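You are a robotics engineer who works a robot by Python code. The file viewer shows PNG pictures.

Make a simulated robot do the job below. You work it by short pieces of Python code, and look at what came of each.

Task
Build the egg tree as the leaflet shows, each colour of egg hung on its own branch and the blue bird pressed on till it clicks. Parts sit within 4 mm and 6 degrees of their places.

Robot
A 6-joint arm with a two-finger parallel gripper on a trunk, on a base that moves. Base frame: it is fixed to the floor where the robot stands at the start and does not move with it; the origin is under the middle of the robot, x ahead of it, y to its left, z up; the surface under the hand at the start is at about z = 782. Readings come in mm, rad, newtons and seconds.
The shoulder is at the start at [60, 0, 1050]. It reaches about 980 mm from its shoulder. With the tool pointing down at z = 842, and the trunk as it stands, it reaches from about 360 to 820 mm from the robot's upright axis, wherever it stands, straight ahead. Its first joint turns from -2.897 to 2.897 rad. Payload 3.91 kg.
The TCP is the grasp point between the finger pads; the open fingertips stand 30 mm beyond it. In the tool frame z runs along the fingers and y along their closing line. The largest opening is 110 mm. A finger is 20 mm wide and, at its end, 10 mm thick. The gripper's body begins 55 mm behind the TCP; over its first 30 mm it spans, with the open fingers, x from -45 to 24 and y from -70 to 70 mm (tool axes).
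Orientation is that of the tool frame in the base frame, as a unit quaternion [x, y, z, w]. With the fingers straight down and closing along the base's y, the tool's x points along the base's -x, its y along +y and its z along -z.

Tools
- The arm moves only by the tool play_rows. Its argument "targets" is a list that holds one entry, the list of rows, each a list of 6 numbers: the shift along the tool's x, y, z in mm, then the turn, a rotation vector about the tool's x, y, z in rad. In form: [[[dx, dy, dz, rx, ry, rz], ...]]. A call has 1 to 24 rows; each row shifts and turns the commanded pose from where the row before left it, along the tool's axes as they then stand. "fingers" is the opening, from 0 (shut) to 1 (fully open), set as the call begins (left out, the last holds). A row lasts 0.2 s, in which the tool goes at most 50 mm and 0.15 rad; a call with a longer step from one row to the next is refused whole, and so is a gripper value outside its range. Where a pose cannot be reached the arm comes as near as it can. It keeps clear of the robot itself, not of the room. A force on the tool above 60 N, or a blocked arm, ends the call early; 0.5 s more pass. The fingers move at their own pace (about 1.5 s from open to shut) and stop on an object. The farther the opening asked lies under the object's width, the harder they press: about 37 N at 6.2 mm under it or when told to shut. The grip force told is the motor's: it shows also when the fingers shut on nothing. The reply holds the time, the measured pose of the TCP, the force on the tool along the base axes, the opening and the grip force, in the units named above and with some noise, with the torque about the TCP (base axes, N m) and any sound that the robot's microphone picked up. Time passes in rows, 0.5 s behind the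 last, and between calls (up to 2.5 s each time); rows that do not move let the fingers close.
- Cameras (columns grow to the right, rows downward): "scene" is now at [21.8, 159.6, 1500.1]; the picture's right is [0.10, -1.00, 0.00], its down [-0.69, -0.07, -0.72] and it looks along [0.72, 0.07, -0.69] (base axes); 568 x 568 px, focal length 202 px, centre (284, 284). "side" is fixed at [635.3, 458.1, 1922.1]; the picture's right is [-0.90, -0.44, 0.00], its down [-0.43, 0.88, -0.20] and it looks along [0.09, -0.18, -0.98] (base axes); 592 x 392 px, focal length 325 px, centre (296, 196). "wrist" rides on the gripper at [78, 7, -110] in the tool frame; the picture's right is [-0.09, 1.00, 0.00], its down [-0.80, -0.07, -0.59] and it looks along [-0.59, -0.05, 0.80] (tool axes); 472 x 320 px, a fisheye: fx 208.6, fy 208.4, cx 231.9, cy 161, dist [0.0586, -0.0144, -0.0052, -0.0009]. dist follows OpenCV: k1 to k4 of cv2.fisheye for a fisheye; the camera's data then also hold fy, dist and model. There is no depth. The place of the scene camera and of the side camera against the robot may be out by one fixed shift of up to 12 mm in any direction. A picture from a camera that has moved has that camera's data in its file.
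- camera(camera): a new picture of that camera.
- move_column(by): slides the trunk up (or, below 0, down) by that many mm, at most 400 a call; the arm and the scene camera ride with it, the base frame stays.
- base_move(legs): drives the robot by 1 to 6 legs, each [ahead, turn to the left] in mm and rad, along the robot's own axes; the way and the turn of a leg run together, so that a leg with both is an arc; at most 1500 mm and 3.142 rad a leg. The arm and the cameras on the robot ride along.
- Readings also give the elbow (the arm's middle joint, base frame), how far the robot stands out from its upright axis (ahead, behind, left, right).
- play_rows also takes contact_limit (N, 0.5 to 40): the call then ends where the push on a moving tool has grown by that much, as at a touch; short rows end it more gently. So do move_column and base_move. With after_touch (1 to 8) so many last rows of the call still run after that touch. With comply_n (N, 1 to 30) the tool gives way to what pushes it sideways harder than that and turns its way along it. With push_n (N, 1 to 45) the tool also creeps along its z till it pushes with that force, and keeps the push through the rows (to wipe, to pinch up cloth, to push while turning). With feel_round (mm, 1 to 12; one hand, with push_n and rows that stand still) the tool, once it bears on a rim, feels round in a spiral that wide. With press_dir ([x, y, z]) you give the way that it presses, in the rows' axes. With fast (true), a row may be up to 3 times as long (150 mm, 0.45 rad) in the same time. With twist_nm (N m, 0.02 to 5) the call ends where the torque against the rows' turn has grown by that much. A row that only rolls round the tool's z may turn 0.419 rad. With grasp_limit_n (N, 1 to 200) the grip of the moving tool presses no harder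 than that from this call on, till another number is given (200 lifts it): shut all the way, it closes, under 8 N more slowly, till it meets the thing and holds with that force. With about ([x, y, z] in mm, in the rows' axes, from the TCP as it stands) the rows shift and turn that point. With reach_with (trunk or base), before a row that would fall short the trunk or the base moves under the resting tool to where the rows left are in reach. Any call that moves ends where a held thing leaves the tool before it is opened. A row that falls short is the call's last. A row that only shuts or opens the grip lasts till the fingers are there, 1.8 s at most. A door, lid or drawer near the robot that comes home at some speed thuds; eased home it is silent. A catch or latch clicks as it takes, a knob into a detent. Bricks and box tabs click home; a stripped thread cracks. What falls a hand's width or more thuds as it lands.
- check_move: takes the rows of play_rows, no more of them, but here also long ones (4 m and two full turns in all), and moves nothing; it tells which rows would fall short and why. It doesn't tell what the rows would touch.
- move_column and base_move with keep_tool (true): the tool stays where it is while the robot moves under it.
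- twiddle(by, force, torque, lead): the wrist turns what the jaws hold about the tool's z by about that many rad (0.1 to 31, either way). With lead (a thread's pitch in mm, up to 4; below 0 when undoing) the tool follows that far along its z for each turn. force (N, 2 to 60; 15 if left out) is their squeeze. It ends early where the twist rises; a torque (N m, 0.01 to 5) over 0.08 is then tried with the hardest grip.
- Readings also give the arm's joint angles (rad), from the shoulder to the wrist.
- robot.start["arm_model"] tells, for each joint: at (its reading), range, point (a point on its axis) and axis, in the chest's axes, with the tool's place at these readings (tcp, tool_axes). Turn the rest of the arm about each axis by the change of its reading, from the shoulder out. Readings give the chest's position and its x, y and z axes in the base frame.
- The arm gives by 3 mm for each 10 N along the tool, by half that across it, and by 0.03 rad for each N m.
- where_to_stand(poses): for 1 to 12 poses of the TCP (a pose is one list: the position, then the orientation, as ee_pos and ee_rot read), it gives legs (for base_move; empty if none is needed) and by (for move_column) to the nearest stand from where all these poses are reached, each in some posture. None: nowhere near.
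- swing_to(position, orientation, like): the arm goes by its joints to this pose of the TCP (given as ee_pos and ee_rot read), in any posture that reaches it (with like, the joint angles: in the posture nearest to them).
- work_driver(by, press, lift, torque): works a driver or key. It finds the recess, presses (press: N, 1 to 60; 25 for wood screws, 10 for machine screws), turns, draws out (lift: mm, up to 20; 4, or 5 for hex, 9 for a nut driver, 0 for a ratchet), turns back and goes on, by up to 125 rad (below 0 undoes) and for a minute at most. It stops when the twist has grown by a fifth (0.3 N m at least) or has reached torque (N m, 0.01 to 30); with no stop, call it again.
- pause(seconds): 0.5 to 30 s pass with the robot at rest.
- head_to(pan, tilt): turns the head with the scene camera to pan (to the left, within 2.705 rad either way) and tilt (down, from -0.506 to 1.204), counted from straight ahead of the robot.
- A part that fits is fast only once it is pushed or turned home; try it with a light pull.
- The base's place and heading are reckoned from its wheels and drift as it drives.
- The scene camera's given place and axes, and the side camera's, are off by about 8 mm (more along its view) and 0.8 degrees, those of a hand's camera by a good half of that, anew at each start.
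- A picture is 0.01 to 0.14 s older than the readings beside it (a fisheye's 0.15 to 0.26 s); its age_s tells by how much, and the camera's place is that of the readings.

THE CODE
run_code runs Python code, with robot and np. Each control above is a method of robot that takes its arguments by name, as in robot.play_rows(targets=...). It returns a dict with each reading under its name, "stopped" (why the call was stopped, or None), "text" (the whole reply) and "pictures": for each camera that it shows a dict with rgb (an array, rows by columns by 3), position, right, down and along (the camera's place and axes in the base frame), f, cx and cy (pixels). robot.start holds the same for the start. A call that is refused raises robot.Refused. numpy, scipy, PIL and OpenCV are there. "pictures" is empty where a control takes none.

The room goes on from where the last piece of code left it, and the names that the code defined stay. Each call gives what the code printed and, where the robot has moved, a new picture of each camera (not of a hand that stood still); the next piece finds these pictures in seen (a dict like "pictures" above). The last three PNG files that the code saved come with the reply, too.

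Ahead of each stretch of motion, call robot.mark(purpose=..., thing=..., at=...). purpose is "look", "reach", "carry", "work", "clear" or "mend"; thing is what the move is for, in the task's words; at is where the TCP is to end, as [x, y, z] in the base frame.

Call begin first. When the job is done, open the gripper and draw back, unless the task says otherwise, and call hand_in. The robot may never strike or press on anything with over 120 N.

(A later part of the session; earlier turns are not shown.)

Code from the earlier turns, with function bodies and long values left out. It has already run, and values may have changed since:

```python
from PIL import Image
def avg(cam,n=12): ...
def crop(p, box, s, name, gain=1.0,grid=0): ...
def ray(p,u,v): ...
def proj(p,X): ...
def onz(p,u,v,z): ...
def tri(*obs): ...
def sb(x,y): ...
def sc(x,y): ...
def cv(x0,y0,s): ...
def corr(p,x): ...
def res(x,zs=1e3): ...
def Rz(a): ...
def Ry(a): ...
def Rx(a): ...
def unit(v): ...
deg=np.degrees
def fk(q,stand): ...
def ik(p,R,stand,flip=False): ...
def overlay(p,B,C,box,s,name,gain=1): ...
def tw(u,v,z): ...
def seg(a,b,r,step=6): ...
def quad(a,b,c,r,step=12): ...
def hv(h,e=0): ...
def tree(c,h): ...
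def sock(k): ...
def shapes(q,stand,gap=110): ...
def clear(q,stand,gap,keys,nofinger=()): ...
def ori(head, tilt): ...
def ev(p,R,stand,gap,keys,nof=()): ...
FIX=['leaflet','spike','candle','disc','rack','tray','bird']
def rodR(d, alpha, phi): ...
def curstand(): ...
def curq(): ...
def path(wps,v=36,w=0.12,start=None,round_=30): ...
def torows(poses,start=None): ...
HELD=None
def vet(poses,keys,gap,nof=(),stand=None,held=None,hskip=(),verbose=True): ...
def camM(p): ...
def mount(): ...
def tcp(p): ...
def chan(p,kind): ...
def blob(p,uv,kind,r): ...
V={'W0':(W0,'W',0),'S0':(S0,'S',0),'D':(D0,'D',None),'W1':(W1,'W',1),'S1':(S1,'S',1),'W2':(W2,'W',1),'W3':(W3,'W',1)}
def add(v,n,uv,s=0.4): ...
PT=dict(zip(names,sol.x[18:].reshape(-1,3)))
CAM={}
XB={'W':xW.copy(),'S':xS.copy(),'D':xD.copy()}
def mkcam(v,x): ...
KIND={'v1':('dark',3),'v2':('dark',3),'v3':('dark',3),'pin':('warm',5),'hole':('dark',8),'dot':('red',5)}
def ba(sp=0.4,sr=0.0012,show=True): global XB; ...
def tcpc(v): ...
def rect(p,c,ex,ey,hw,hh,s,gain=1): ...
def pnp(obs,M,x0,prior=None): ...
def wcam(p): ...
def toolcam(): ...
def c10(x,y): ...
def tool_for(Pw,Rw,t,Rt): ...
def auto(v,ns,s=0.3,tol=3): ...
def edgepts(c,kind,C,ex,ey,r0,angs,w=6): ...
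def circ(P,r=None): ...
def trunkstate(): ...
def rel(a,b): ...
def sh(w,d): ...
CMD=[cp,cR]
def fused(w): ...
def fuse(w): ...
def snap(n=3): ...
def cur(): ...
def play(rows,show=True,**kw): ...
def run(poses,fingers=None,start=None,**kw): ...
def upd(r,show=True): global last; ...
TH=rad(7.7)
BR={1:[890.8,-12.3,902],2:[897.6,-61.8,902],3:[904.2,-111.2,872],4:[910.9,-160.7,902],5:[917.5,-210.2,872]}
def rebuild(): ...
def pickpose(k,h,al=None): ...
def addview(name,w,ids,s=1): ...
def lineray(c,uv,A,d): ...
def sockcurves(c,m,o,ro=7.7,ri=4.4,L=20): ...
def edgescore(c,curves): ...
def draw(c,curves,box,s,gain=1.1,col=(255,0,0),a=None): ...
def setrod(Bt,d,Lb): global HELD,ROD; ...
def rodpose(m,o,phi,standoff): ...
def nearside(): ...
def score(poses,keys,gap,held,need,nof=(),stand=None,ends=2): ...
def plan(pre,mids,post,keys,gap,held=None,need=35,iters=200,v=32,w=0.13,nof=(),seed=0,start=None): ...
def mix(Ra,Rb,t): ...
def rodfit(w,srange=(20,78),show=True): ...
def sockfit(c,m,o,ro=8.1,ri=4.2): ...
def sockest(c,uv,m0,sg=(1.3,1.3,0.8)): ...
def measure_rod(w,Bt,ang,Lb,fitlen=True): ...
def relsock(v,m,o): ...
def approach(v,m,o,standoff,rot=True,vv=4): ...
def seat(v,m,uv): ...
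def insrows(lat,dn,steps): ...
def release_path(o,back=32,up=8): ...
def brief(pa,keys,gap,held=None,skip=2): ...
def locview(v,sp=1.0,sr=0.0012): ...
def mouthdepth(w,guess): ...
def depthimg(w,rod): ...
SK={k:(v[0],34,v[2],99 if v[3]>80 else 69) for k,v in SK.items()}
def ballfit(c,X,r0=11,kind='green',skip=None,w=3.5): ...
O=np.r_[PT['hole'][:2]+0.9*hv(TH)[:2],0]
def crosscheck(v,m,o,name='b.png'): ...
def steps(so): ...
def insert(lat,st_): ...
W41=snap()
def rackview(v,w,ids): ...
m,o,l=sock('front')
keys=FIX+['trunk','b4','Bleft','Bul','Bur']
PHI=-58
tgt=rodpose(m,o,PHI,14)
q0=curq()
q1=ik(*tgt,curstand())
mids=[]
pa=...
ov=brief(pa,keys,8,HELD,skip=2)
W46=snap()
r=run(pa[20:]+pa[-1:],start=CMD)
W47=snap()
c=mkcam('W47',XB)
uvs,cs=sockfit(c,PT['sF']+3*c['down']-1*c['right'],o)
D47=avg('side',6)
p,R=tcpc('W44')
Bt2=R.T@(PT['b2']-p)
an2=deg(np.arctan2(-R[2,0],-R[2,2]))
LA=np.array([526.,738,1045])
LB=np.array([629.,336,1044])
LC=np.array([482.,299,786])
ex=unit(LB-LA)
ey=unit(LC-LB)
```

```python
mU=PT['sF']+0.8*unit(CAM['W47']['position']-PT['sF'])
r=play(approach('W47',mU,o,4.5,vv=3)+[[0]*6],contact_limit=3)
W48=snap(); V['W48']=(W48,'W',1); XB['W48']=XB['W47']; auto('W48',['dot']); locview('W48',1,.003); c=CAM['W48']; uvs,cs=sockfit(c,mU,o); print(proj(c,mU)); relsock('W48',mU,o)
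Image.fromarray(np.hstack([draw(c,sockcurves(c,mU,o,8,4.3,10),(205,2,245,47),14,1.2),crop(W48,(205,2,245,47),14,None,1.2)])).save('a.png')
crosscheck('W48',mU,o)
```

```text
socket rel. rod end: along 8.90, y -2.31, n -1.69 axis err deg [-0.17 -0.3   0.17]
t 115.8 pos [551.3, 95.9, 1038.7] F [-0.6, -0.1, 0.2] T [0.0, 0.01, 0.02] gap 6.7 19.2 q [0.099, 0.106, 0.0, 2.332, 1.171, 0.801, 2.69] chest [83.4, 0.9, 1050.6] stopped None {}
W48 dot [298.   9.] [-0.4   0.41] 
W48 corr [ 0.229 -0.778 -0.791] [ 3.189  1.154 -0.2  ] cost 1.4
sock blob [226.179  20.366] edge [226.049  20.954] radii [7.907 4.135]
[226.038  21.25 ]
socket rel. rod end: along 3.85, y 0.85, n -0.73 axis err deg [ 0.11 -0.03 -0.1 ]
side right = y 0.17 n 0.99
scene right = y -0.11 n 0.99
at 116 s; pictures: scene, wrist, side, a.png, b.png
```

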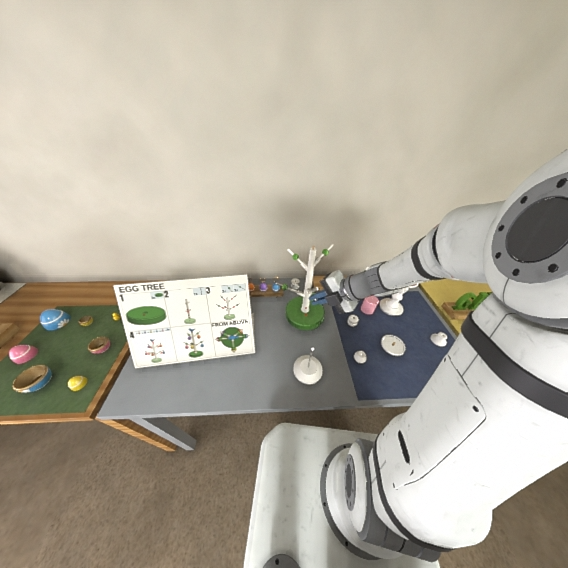

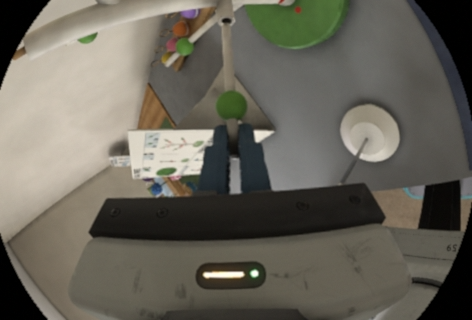

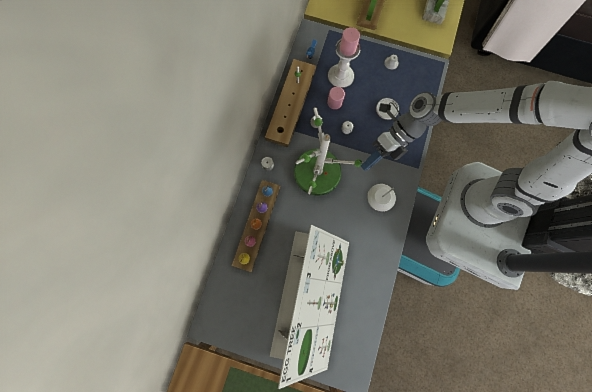

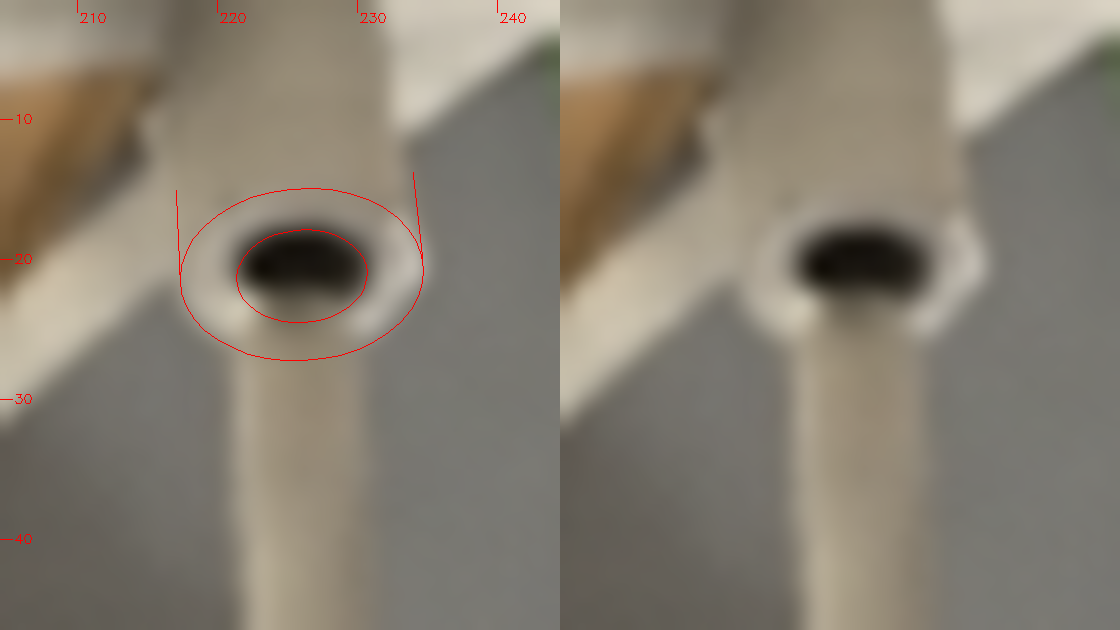

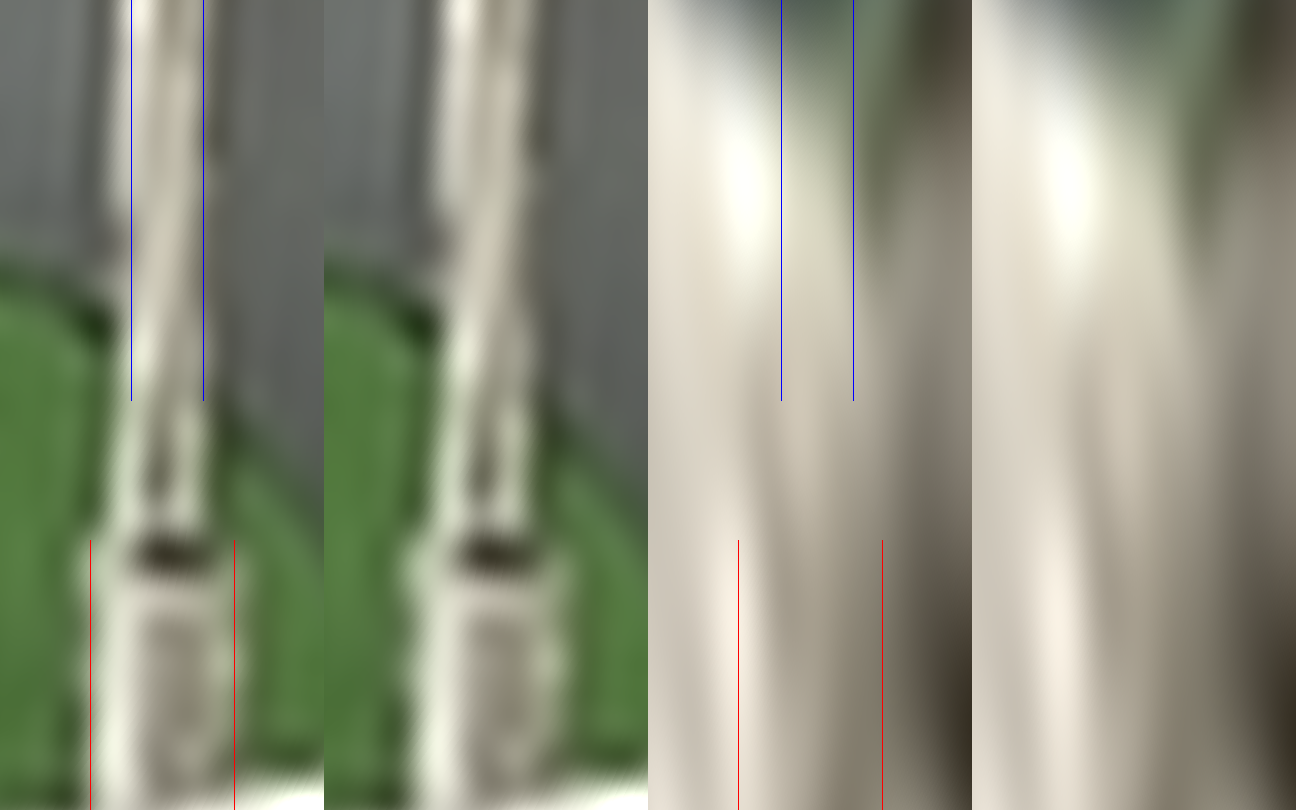

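```python
e,dn=relsock('W48',mU,o); so=e@ROD['d']; lat=np.array([0,0.5,0])
robot.mark(purpose='work',thing='long branch for the front socket',at=[float(v) for v in rodpose(mU,o,PHI,-23)[0]])
p0,R0=cur()
def steps(so): return [so/3]*3+[1.5,1.5]+[2]*8+[1.5,1.2,1.2,1.2,1.2,1.2]
W49=insert(lat,steps(so))
```

```text
socket rel. rod end: along 3.85, y 0.85, n -0.73 axis err deg [ 0.11 -0.03 -0.1 ]
t 119.8 pos [574.8, 99.0, 1024.4] F [-0.6, -1.3, 0.7] T [0.02, -0.08, -0.02] gap 6.7 19.7 q [0.087, 0.188, 0.0, 2.286, 1.211, 0.782, 2.646] chest [83.4, 0.9, 1050.7] stopped None {}
travel past mouth 24.433032370143646
(array([230.666, 105.545]), np.float64(11.390826571665656), np.float64(0.07265586577051274)) [230.695 105.624]
at 120 s; pictures: scene, wrist, side, a.png
```

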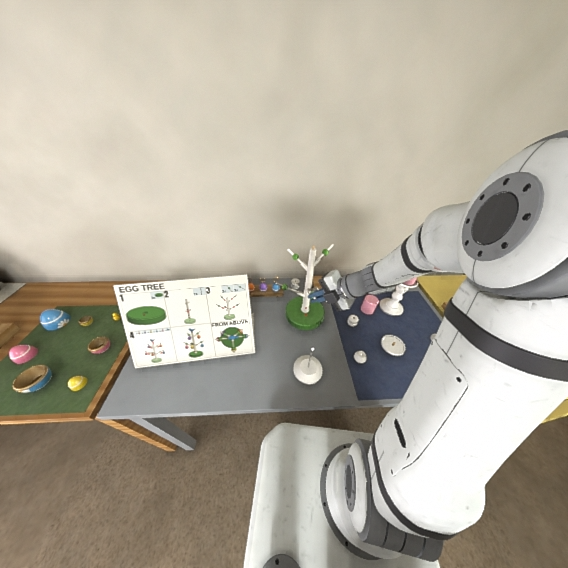

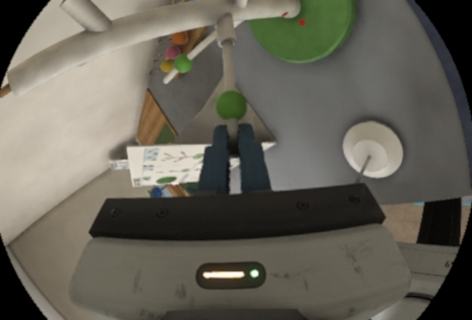

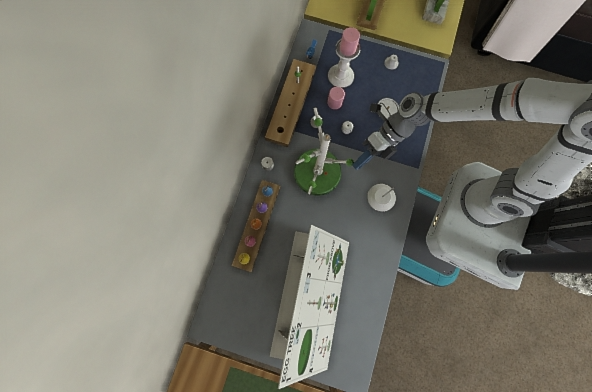

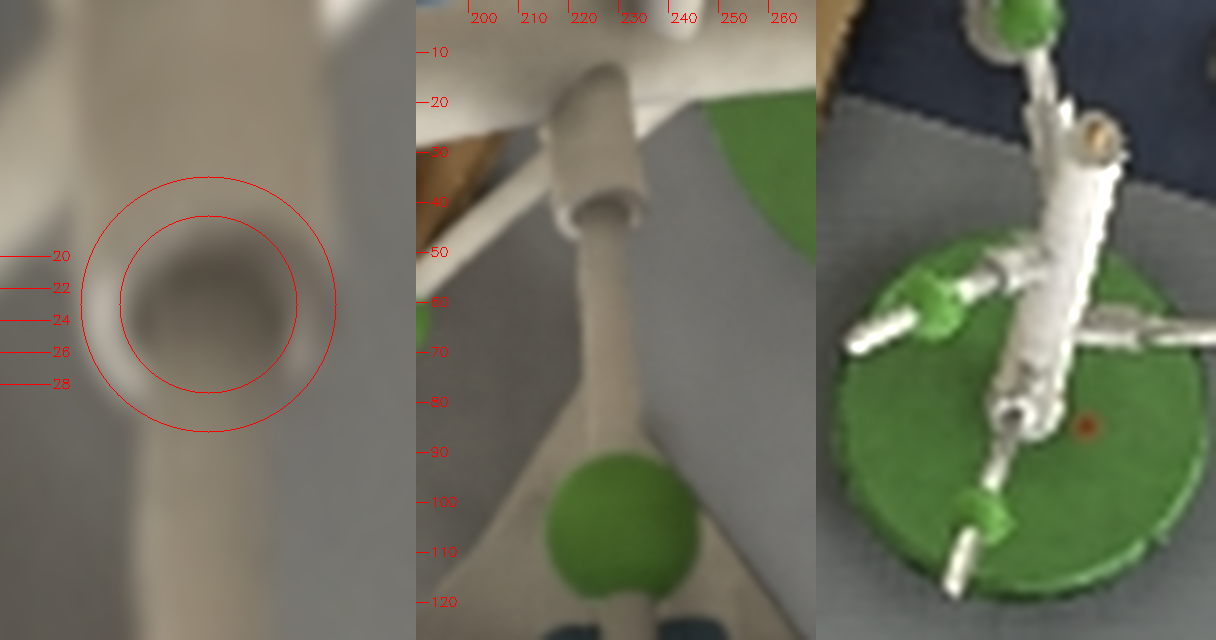

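```python
W50=insert(np.zeros(3),[0.8,0.8,0.8,0.8])
```

```text
t 121.1 pos [576.9, 97.3, 1022.7] F [0.0, 0.0, 0.4] T [0.01, -0.08, 0.04] gap 6.7 19.2 q [0.089, 0.192, 0.0, 2.283, 1.218, 0.782, 2.635] chest [83.5, 0.9, 1050.6] stopped stopped in row 4: the force on the tool changed by as much as was asked; the commanded pose now lies on the row's line, as far along as the tool got {'stopped in row 4': "the force on the tool changed by as much as was asked; the commanded pose now lies on the row's line, as far along as the tool got"}
travel past mouth 26.582988370951373
(array([230.729, 105.522]), np.float64(11.401456641007949), np.float64(0.07808376399952638)) [230.695 105.624]
at 121 s; pictures: scene, wrist, side, a.png
```

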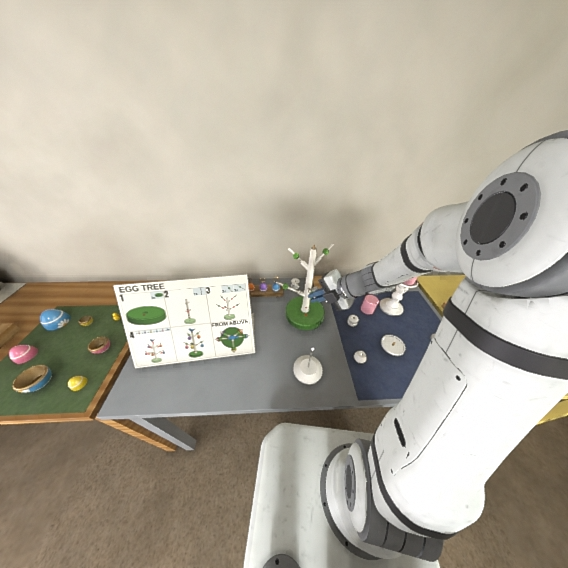

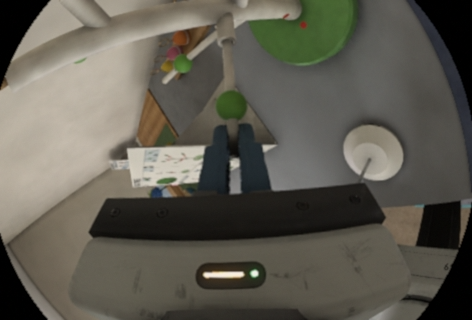

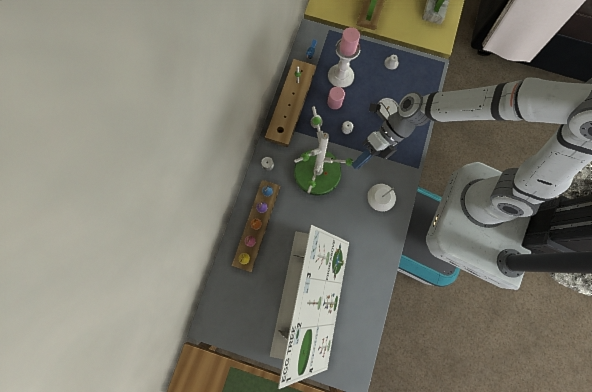

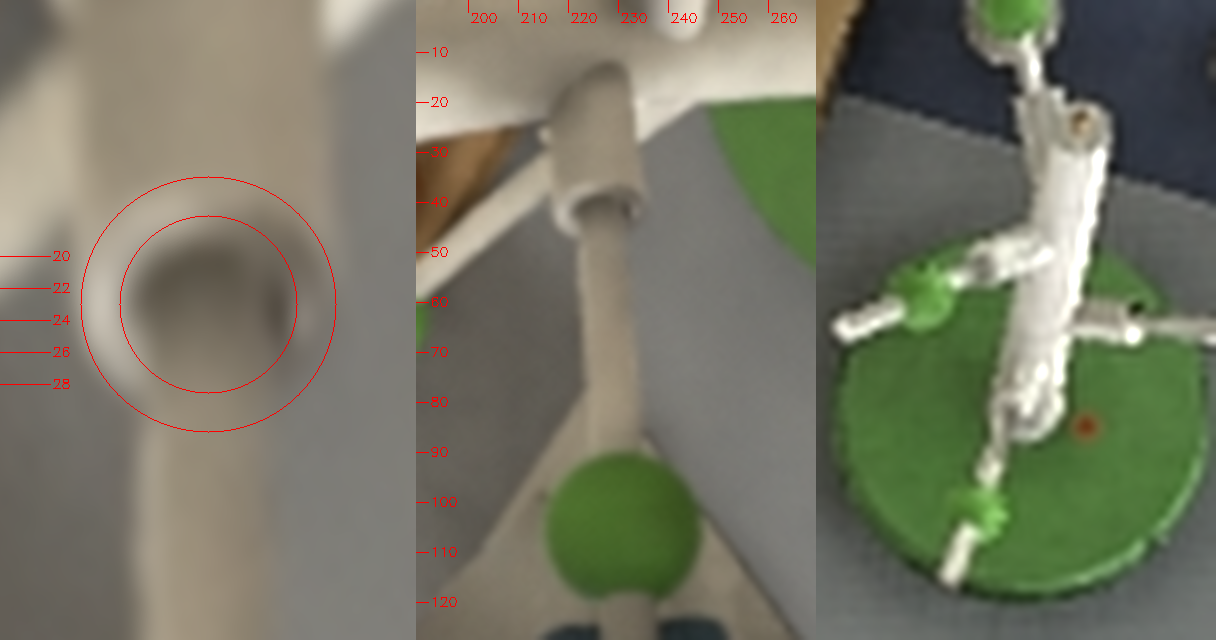

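```python
AL=28; BR[4]=list(PT['b4']+[0,0,37.3]); pg,Rb=pickpose(4,-12); pre=(pg-40*Rb[:,2]+[0,0,14],Rb)
keys=FIX+['trunk','Bleft','Bul','Bur','Bfront']
a=release_path(o,38); q0=ik(*a,curstand()); q1=ik(*pre,curstand())
mids=[(np.array(P,float),fk(q0+(q1-q0)*t,curstand())['R']) for t,P in((.33,[600,-15,1080]),(.72,[780,-100,1060]))]
pa=plan([a],mids,[pre],keys,24,need=38,v=32,w=0.142)
pa=[(CMD[0].copy(),CMD[1].copy())]+pa
ov=brief(pa,keys,24,skip=3); print([(x[1].tolist(),x[5]) for x in ov[::2]])
def safe(ov,pa,c=22,skip=3): assert min(x[5][0] for x in ov[skip:])>c and max(x[3] for x in ov)<0.4 and min(x[4] for x in ov)>0.05 and len(ov)==len(pa)
safe(ov,pa)
robot.mark(purpose='clear',thing='long branch in the front socket',at=[float(v) for v in a[0]])
r=run(pa[:3],fingers=0.22,start=CMD)
W51=snap()
robot.mark(purpose='reach',thing='long branch for the right socket',at=[float(v) for v in pg])
r=run(pa[3:],start=CMD); assert not r['stopped']
W52=snap(); rackview('W52',W52,[4]); p,R=tcpc('W52'); err=p-CMD[0]; print('vs cmd',err); assert np.linalg.norm(err)<5
pa=path([(pg-err*0.5,Rb)],v=14,start=CMD)
r=run(pa+pa[-1:],start=CMD)
W53=snap(); rackview('W53',W53,[4]); p,R=tcpc('W53'); bt=R.T@(PT['b4']-p); print('ball in tool',bt,p-pg)
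```

```text
plan score 231.5 199
n 31 max dq 0.13 min lim 0.27 clear [(37.8, 'candle/rail'), (38.6, 'candle/rail'), (39.1, 'candle/rail')] held None
[([577.0, 97.0, 1023.0], (5.7, 'Bfront/fl')), ([557.0, 74.0, 1055.0], (22.0, 'Bfront/fl')), ([552.0, 20.0, 1080.0], (72.4, 'Bfront/fr')), ([553.0, -41.0, 1100.0], (129.3, 'Bfront/fr')), ([561.0, -89.0, 1113.0], (176.5, 'Bfront/fr')), ([591.0, -101.0, 1104.0], (184.3, 'Bfront/fr')), ([626.0, -106.0, 1090.0], (164.9, 'candle/rail')), ([660.0, -110.0, 1076.0], (128.1, 'candle/rail')), ([695.0, -115.0, 1061.0], (108.7, 'candle/rail')), ([729.0, -119.0, 1047.0], (108.0, 'candle/rail')), ([764.0, -124.0, 1033.0], (89.1, 'Bur/cam')), ([798.0, -128.0, 1019.0], (59.4, 'candle/rail')), ([831.0, -133.0, 1005.0], (41.7, 'candle/rail')), ([854.0, -142.0, 990.0], (46.6, 'candle/rail')), ([872.0, -152.0, 975.0], (39.1, 'candle/rail')), ([884.0, -159.0, 964.0], (38.6, 'candle/rail'))]
t 122.6 pos [557.5, 75.1, 1053.8] F [0.8, 0.8, -0.2] T [-0.01, -0.01, 0.03] gap 24.6 0.0 q [0.148, 0.093, 0.0, 2.293, 1.094, 0.843, 2.7] chest [84.0, 0.9, 1050.6] stopped None {}
t 128.0 pos [854.3, -140.1, 985.8] F [0.1, -0.5, 0.5] T [-0.01, 0.01, -0.03] gap 24.6 0.0 q [0.229, 0.752, 0.0, 1.307, 0.18, 0.691, 0.206] chest [83.6, 0.8, 1050.6] stopped None {}
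t 129.3 pos [883.8, -157.5, 963.4] F [0.1, -0.2, -0.8] T [0.01, 0.03, -0.02] gap 24.6 0.1 q [0.229, 0.831, 0.0, 1.248, 0.126, 0.586, -0.243] chest [83.4, 1.1, 1050.7] stopped None {}
W52 h1 [352.4  32.7] [0.12 0.31] 
W52 h3 [270.2  44.4] [-0.19  0.73] 
W52 tbase [391.1  30.1] [0.   0.34] 
W52 corr [-0.024 -0.853  0.016] [ 1.048 -1.029  2.356] cost 1.4
vs cmd [-0.945  1.725 -1.646]
t 130.8 pos [901.7, -160.9, 914.8] F [-0.1, 0.5, -0.2] T [0.02, 0.0, -0.04] gap 24.6 0.1 q [0.227, 0.941, 0.0, 1.171, 0.134, 0.557, -0.246] chest [83.5, 0.9, 1050.7] stopped None {}
W53 h1 [378.   43.1] [0.4  0.54] 
W53 h3 [280.8  55.5] [-0.3   0.86] 
W53 tbase [419.6  41.3] [0.55 0.31] 
W53 corr [ 0.736 -0.967  0.762] [ 0.91  -1.109 -0.246] cost 1.7
ball in tool [12.998 -0.636 43.467] [-0.108  0.664 -1.149]
at 131 s; pictures: scene, wrist, side
```

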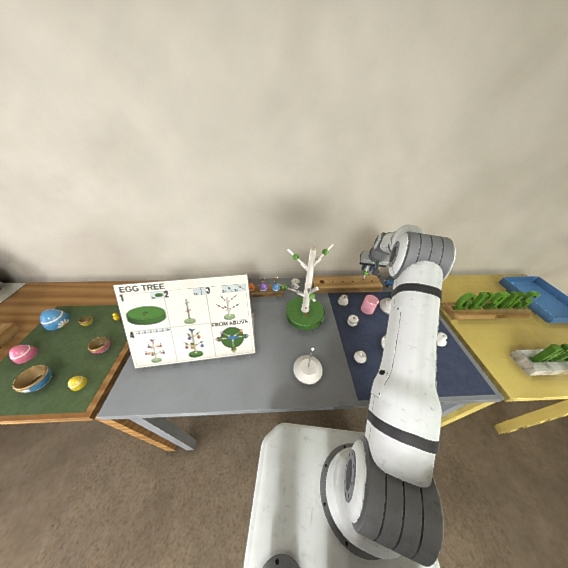

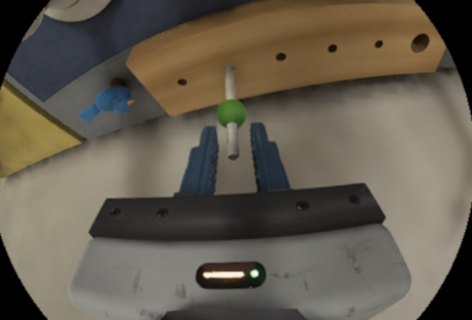

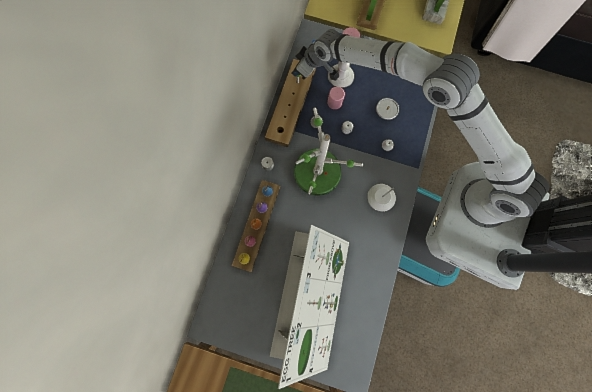

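```python
r=play([[0,-0.6,0,0,0,0],[0]*6,[0]*6,[0]*6],fingers=0.0)
W54=snap(); XB['W54']=XB['W53']; rackview('W54',W54,[])
assert 5<r['finger_gap']<8.5
robot.mark(purpose='carry',thing='long branch for the right socket',at=[705,-5,1002])
p,R=cur()
r=run([(p+[0,0,5*i],R) for i in range(1,9)],contact_limit=6)
W55=snap(); print(tcp(W55)[0]-tcp(W54)[0])
add('W41','sR',(173.45,77.4),.3)
ba(0.7,0.003,show=['sF','sR','dot','hole','b4'])
p,R=tcpc('W54'); Bt4=R.T@(PT['b4']-p); an4=deg(np.arctan2(-R[2,0],-R[2,2])); print(Bt4,an4)
print(ballfit(dict(toolcam(),f64=W54['f64']),Bt4,skip=R[2]),proj(toolcam(),Bt4))
measure_rod(W55,Bt4,an4,85,False)
O=np.r_[PT['hole'][:2]+0.9*hv(TH)[:2],0]; SK['right']=(-90,34,940,99); SK['front']=(180,34,960,99); SK['left']=(90,34,920,99); rebuild()
m,o,l=sock('right'); print(m)
keys=FIX+['trunk','Bleft','Bul','Bur','Bfront']
for ph in (30,45,60,75,90):
    print(ph,[ev(*rodpose(m,o,ph,s),curstand(),24,keys) for s in (-24,25)],ik(*rodpose(m,o,ph,15),curstand()))
PHI=60; tgt=rodpose(m,o,PHI,15); R=CMD[1]
pa=plan([(CMD[0]+[-3,8,30],R.copy())],[([790,-85,1040],mix(R,tgt[1],.4))],[tgt],keys,8,HELD,need=38)
ov=vet(pa,keys,8,held=HELD)
```

```text
t 132.8 pos [902.4, -162.4, 914.3] F [-0.7, 0.1, 1.0] T [0.02, 0.04, 0.0] gap 6.7 29.4 q [0.229, 0.942, 0.0, 1.169, 0.134, 0.557, -0.25] chest [83.6, 0.9, 1050.6] stopped None {'mean force': [-0.43, -0.18, 1.05]}
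W54 h1 [379.5  43.9] [-0.4  -0.24] 
W54 h3 [281.9  56.4] [-0.23 -0.18] 
W54 tbase [421.1  42.1] [-0.45 -0.49] 
W54 corr [ 0.489 -0.516  0.233] [ 0.577 -0.523  0.888] cost 0.6
t 134.8 pos [903.2, -162.2, 953.7] F [0.1, -0.5, 0.1] T [-0.02, 0.01, 0.03] gap 6.7 29.3 q [0.229, 0.895, 0.0, 1.15, 0.122, 0.623, -0.234] chest [83.5, 0.9, 1050.6] stopped None {}
[ 0.036  0.017 39.045]
cost 120.2 n 542 W [-1.585 -0.96  -0.268] [ 0.617  3.296 -3.95 ] sd [0.208 0.428 0.318] [1.207 1.04  1.014] {'st0': array([ 1.859,  1.765, -0.003])}
hole [691.8 121.3 813.4] sd [0.7 0.7 0.8] {'W0': 0.1, 'S0': 0.2, 'D': 0.2, 'W1': 0.1, 'W2': 0.1, 'S1': 0.1}
dot [663.1 117.8 813.3] sd [0.4 0.4 0.6] {'W0': 0.1, 'S0': 0.4, 'D': 0.2, 'W1': 0.1, 'W2': 0.1, 'S1': 0.1, 'W11': 0.1, 'W12': 0.3, 'W19': 0.2, 'W28': 0.1, 'W30': 0.1, 'W32': 0.2, 'W37': 0.1, 'W38': 0.2, 'W39': 0.2, 'W46': 0.2, 'W41': 0.1, 'W47': 0.1, 'W48': 0.2}
b4 [ 911.7 -161.6  869.4] sd [0.5 0.3 0.5] {'S0': 0.0, 'D': 0.5, 'W2': 0.1, 'S1': 0.3, 'W11': 0.2, 'W15': 0.1, 'W16': 0.1, 'W17': 0.0, 'W18': 0.2, 'W24': 0.1, 'W25': 0.1, 'W26': 0.1, 'W27': 0.1, 'W28': 0.2, 'W33': 0.2, 'W34': 0.3, 'W35': 0.1, 'W36': 0.2, 'W32': 0.2, 'W42': 0.1, 'W43': 0.1, 'W44': 0.1, 'W52': 0.2, 'W53': 0.1}
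sF [655.6 117.4 960.6] sd [0.5 0.8 1.2] {'W46': 0.3, 'W47': 0.1, 'W41': 0.1}
sR [697.2  86.1 940. ] sd [0.6 0.9 2. ] {'W46': 0.1, 'W41': 0.1}
[12.977  0.693 43.936] 27.61413561616451
(array([232.286, 112.615]), np.float64(11.50915903044698), np.float64(0.18482205142524039)) [232.896 112.956]
slid -0.23 ball r 11.53 0.07 n ok 15 y fit [-0.002  0.086] len 84.6
{'B': array([12.895,  0.155, 43.724]), 'd': array([ 0.464, -0.002,  0.886]), 'E': array([ 52.294,   0.012, 119.042]), 'L': 85}
[697.694  84.757 940.   ]
30 [(39.5, 'Bur/rail', 0.97), (71.7, 'Bur/rail', 1.07)] [0.26  0.508 1.685 0.703 1.05  0.379]
45 [(49.1, 'Bur/rail', 0.93), (78.5, 'Bur/rail', 1.03)] [0.292 0.492 1.756 0.857 1.006 0.009]
60 [(62.3, 'Bur/rail', 0.95), (91.3, 'Bur/fl', 1.03)] [ 0.325  0.497  1.805  1.013  1.016 -0.368]
75 [(70.5, 'trunk/fl', 1.01), (91.9, 'Bur/fl', 1.09)] [ 0.358  0.524  1.828  1.142  1.077 -0.725]
90 [(70.5, 'trunk/fl', 1.12), (91.7, 'Bur/fl', 1.19)] [ 0.387  0.568  1.826  1.228  1.174 -1.044]
plan score 192.7 199
0 [ 902. -158.  971.] [ 0.23  0.87  1.15  0.12  0.64 -0.23] 0.02 1.12 (45.1, 'wall/rail') (20.0, 'rack')
1 [ 883. -156.  992.] [ 0.24  0.8   1.22  0.17  0.66 -0.2 ] 0.07 1.18 (46.3, 'candle/rail') (41.1, 'rack')
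2 [ 860. -155. 1011.] [ 0.26  0.73  1.29  0.23  0.68 -0.16] 0.08 1.26 (40.3, 'candle/rail') (60.3, 'rack')
3 [ 833. -156. 1027.] [ 0.28  0.66  1.37  0.31  0.71 -0.13] 0.08 1.19 (45.0, 'candle/rail') (79.5, 'candle')
4 [ 807. -154. 1042.] [ 0.31  0.6   1.45  0.39  0.74 -0.1 ] 0.08 1.12 (53.8, 'candle/rail') (79.0, 'candle')
5 [ 784. -144. 1049.] [ 0.33  0.55  1.52  0.49  0.77 -0.1 ] 0.1 1.05 (57.5, 'candle/rail') (88.9, 'candle')
6 [ 765. -125. 1048.] [ 0.34  0.52  1.58  0.61  0.82 -0.15] 0.12 0.98 (60.5, 'candle/rail') (101.0, 'candle')
7 [ 748.  -99. 1041.] [ 0.34  0.5   1.65  0.74  0.87 -0.22] 0.12 0.92 (71.0, 'candle/rail') (107.9, 'trunk')
8 [ 731.  -72. 1035.] [ 0.33  0.5   1.71  0.85  0.93 -0.28] 0.12 0.86 (90.8, 'candle/rail') (64.7, 'trunk')
9 [ 714.  -46. 1028.] [ 0.33  0.5   1.77  0.96  0.99 -0.34] 0.11 0.79 (88.5, 'Bur/rail') (23.5, 'trunk')
10 [ 706.  -33. 1024.] [ 0.33  0.5   1.8   1.01  1.02 -0.37] 0.05 0.76 (85.8, 'Bur/rail') (6.0, 'trunk')
at 135 s; pictures: scene, wrist, side
```

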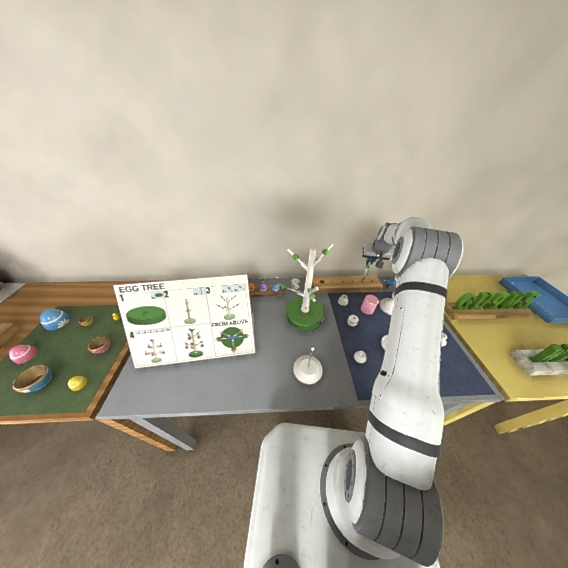

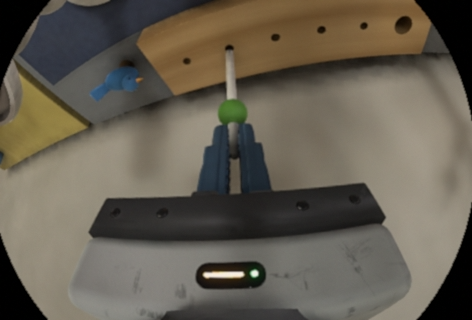

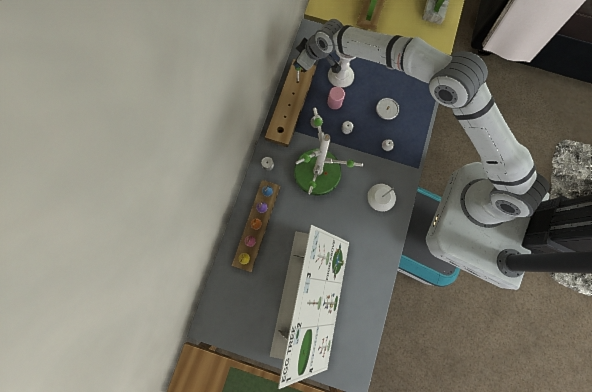

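```python
r=run(pa+pa[-1:],start=CMD)
W56=snap(); V['W56']=(W56,'W',1)
def landmarks(v,ns,tol=4):
    SZ={'dot':('red',8.5),'gob':('dark',6.5),'v1':('dark',5.5),'v2':('dark',5.5),'v3':('dark',5.5),'h1':('dark',7.5),'h3':('dark',7.5),'tbase':('dark',17.5),'pin':('warm',12)}
    c=mkcam(v,XB)
    for n in ns:
        g=proj(c,PT[n])
        if 20<g[0]<450 and 6<g[1]<182 and not(195<g[0]<275 and g[1]>100): KIND[n]=(SZ[n][0],max(2.5,SZ[n][1]*208/np.linalg.norm(PT[n]-c['position']))); auto(v,[n],tol=tol)
landmarks('W56',['dot','gob','v2','v3','h1','tbase'])
c=mkcam('W56',XB); uvs,cs=sockfit(c,PT['sR'],o); add('W56','sR',uvs,.3)
ba(0.7,0.003,show=['sR']); c=CAM['W56']
p,R=tcpc('W54'); Bt4=R.T@(PT['b4']-p); measure_rod(W56,Bt4,an4,85,False)
mU=sockest(c,uvs,(m+PT['sR'])/2,(1,1,1.3)); print(mU-m); relsock('W56',mU,o)
for k in ('front','left'): m_,o_,_=sock(k); cs+=sockcurves(c,m_,o_,8.1,4.3)
Image.fromarray(draw(c,cs,(145,0,305,90),8,1.1)).save('a.png'); crosscheck('W56',mU,o)
```

```text
t 137.5 pos [704.2, -32.2, 1024.0] F [0.4, -0.3, 0.6] T [-0.01, 0.02, 0.01] gap 6.7 29.1 q [0.323, 0.494, 0.0, 1.808, 1.009, 1.012, -0.36] chest [83.4, 0.9, 1050.6] stopped None {}
W56 dot [170.7  26.3] [ 0.7  -1.33] 
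W56 gob [251.1  87.4] [ 0.58 -1.38] 
W56 v2 [ 87.3 135.7] [ 0.06 -1.74] 
W56 v3 [160.3 159.7] [ 0.33 -1.74] 
sock blob [231.28   42.128] edge [230.924  41.834] radii [8.322 4.121]
cost 123.2 n 552 W [-1.577 -0.925 -0.331] [ 0.437  3.29  -4.006] sd [0.206 0.418 0.315] [1.178 1.02  1.008] {'st0': array([ 1.823,  1.814, -0.003])}
sR [697.   85.8 941.4] sd [0.5 0.7 1.1] {'W46': 0.2, 'W41': 0.1, 'W56': 0.1}
slid 0.5 ball r 11.29 0.17 n ok 14 y fit [ 0.    -0.156] len 83.5
{'B': array([13.202, -0.083, 44.314]), 'd': array([0.464, 0.   , 0.886]), 'E': array([ 52.601,  -0.075, 119.632]), 'L': 85}
[-0.611  1.14   1.397]
socket rel. rod end: along 14.62, y 3.17, n 1.83 axis err deg [-0.19  0.26  0.1 ]
side right = y 0.52 n -0.85
scene right = y 0.97 n -0.23
at 138 s; pictures: scene, wrist, side, a.png, b.png
```

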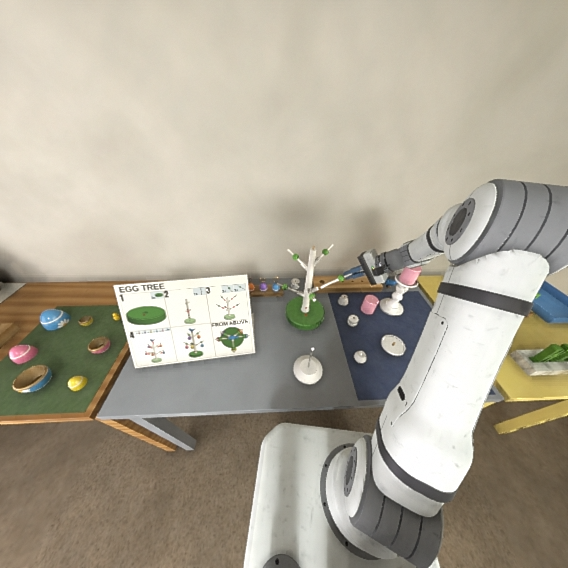

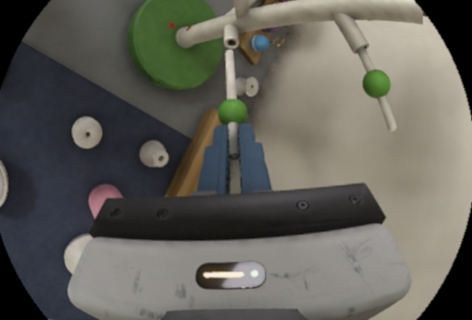

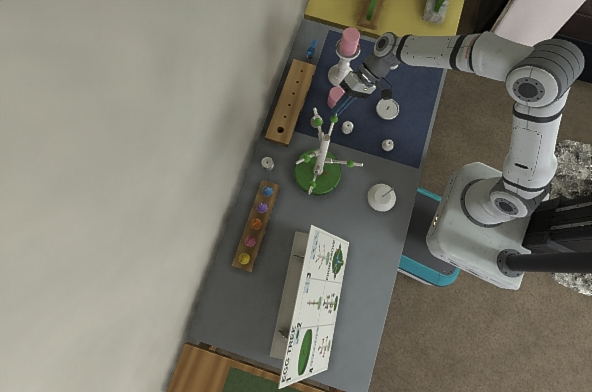

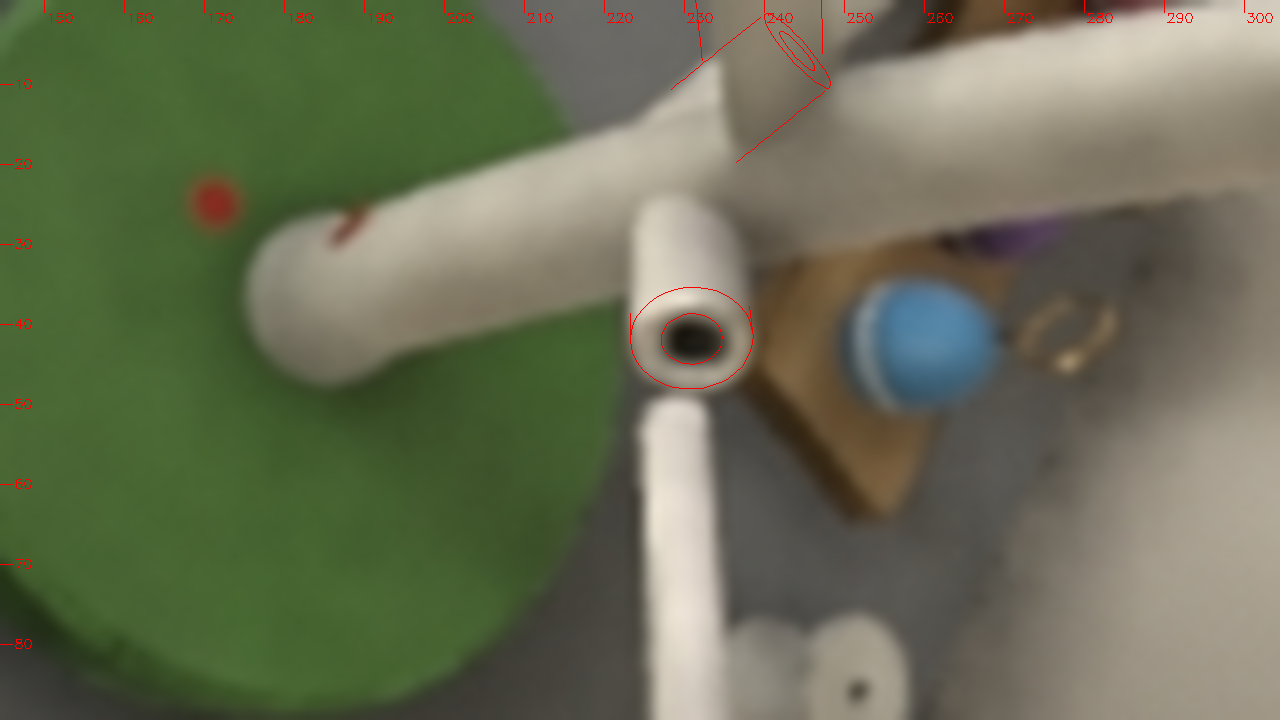

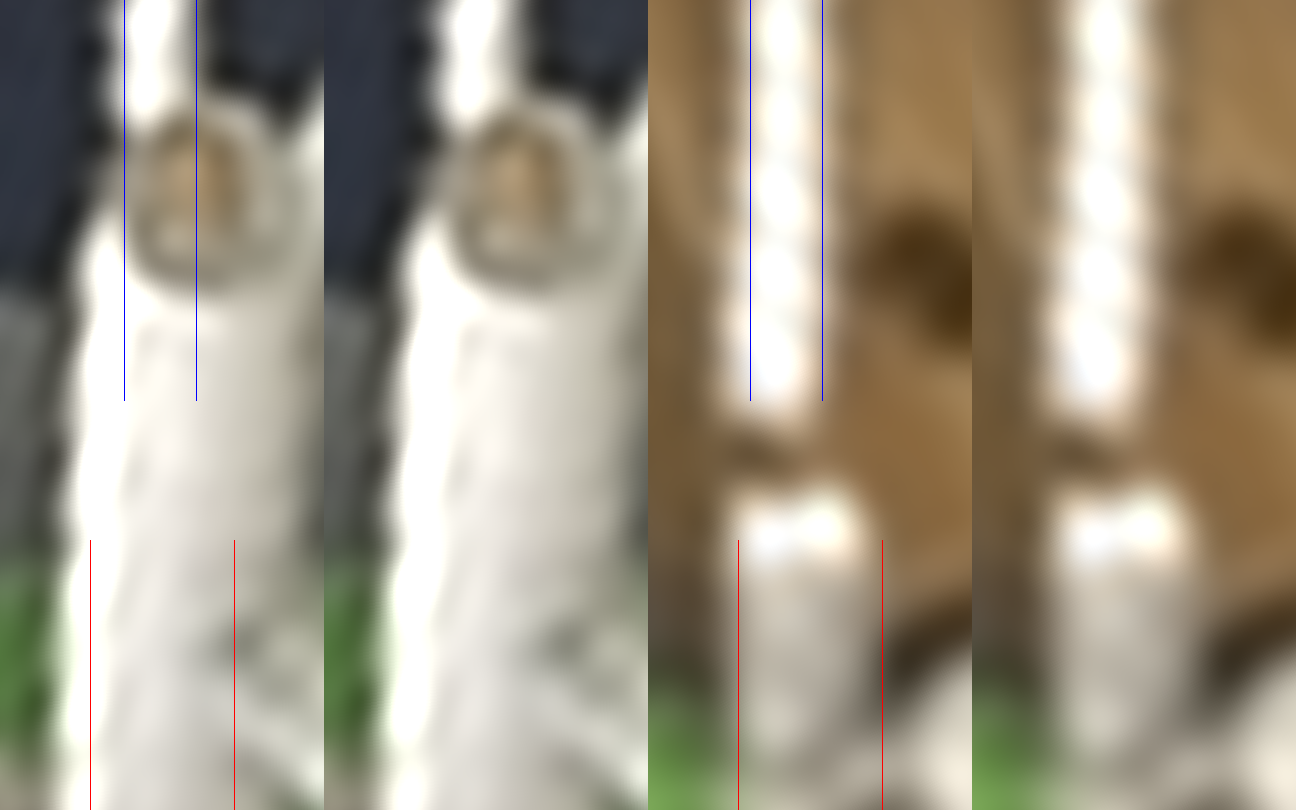

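```python
E1=ROD['B']+83.6*ROD['d']; E1=E1+0.9*unit(E1-toolcam()['position']); setrod(ROD['B'],E1-ROD['B'],np.linalg.norm(E1-ROD['B']))
r=play(approach('W56',mU,o,4.0,vv=4.5)+[[0]*6],contact_limit=3)
W57=snap(); V['W57']=(W57,'W',1); XB['W57']=XB['W56']; landmarks('W57',['dot','gob','v2','v3']); locview('W57',1,.003); c=CAM['W57']; uvs,cs=sockfit(c,mU,o); print(proj(c,mU)); relsock('W57',mU,o)
Image.fromarray(np.hstack([draw(c,sockcurves(c,mU,o,8,4.3,10),(208,25,248,70),14,1.2),crop(W57,(208,25,248,70),14,None,1.2)])).save('a.png')
```

```text
socket rel. rod end: along 15.26, y 3.20, n 2.43 axis err deg [-0.2   0.61  0.11]
t 138.8 pos [704.7, -21.8, 1018.6] F [0.3, 0.1, -1.0] T [-0.02, -0.01, 0.04] gap 6.7 29.8 q [0.305, 0.499, 0.0, 1.815, 1.016, 1.009, -0.36] chest [83.7, 0.9, 1050.6] stopped None {}
W57 dot [169.3  30.5] [-0.98  0.12] 
W57 gob [251.4  92.2] [-0.79 -0.84] 
W57 v2 [ 84.1 142.8] [0.14 0.76] 
W57 v3 [158.7 166.6] [ 0.23 -0.18] 
W57 corr [-0.148  0.859 -0.4  ] [-6.111 -0.562  4.565] cost 5.0
sock blob [230.743  49.143] edge [228.775  47.843] radii [8.337 1.875]
[228.705  48.934]
socket rel. rod end: along 4.25, y 0.14, n 0.71 axis err deg [ 0.1  -0.16 -0.05]
at 139 s; pictures: scene, wrist, side, a.png
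```

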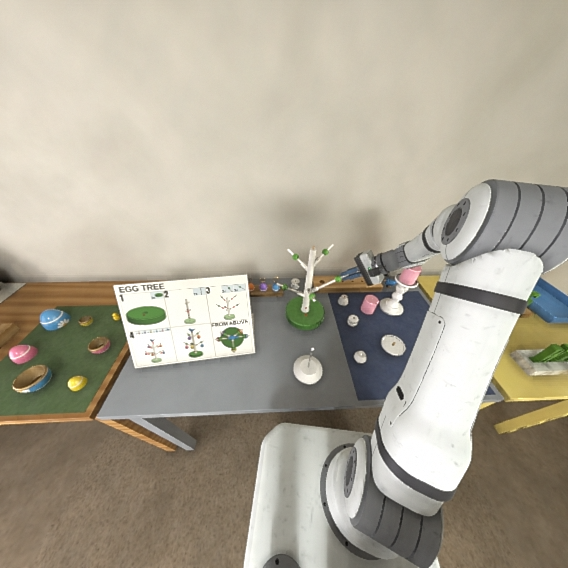

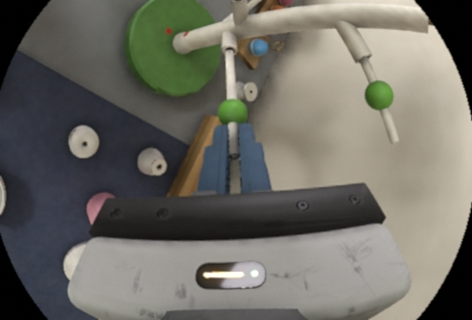

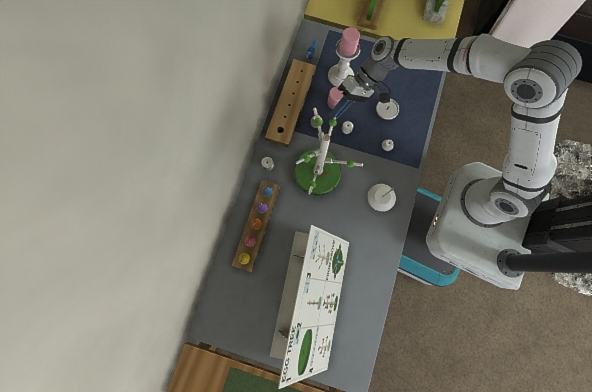

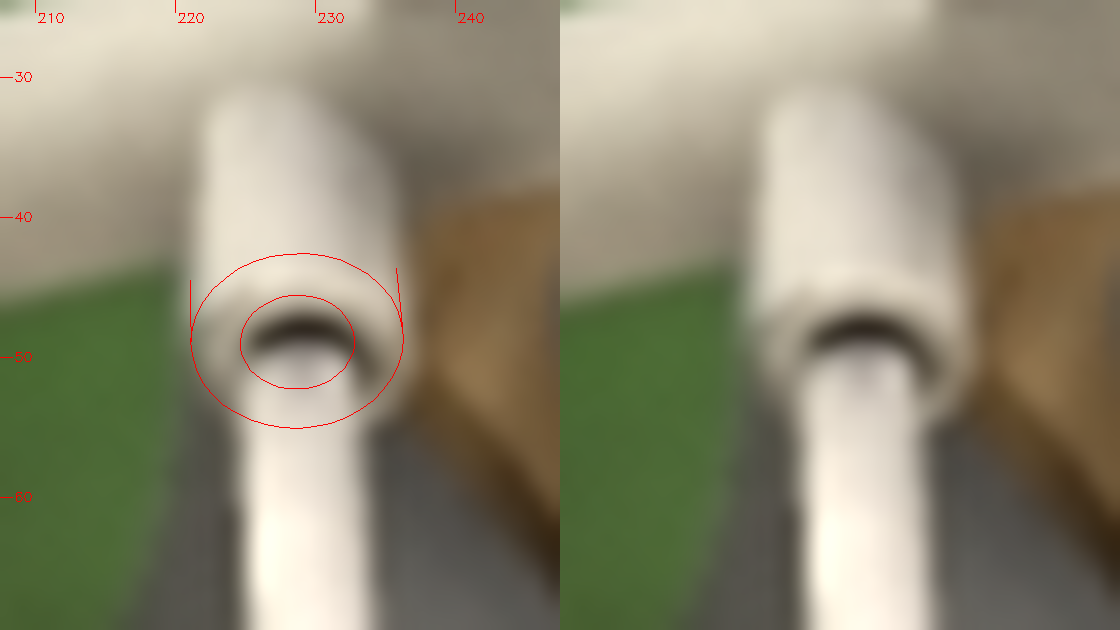

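```python
seat('W57',mU,(229.0,49.7)); e,dn=relsock('W57',mU,o); so=e@ROD['d']; lat=e-ROD['d']*so
robot.mark(purpose='work',thing='long branch for the right socket',at=[float(v) for v in rodpose(mU,o,PHI,-23)[0]])
p0,R0=cur()
W58=insert(lat,steps(so)+[0.8])
```

```text
shift [-0.79   0.368 -0.128]
socket rel. rod end: along 3.79, y 0.37, n 0.00 axis err deg [ 0.1  -0.16 -0.05]
t 143.0 pos [702.2, 2.3, 1004.4] F [0.0, -0.3, 0.9] T [0.02, -0.01, 0.02] gap 6.7 29.6 q [0.264, 0.506, 0.0, 1.854, 1.063, 0.96, -0.387] chest [83.5, 0.8, 1050.6] stopped stopped in row 19: the force on the tool changed by as much as was asked; the commanded pose now lies on the row's line, as far along as the tool got {'stopped in row 19': "the force on the tool changed by as much as was asked; the commanded pose now lies on the row's line, as far along as the tool got"}
travel past mouth 23.45077629288747
(array([232.031, 112.644]), np.float64(11.313790435454637), np.float64(0.16307117367012536)) [231.89  112.522]
at 143 s; pictures: scene, wrist, side, a.png
```

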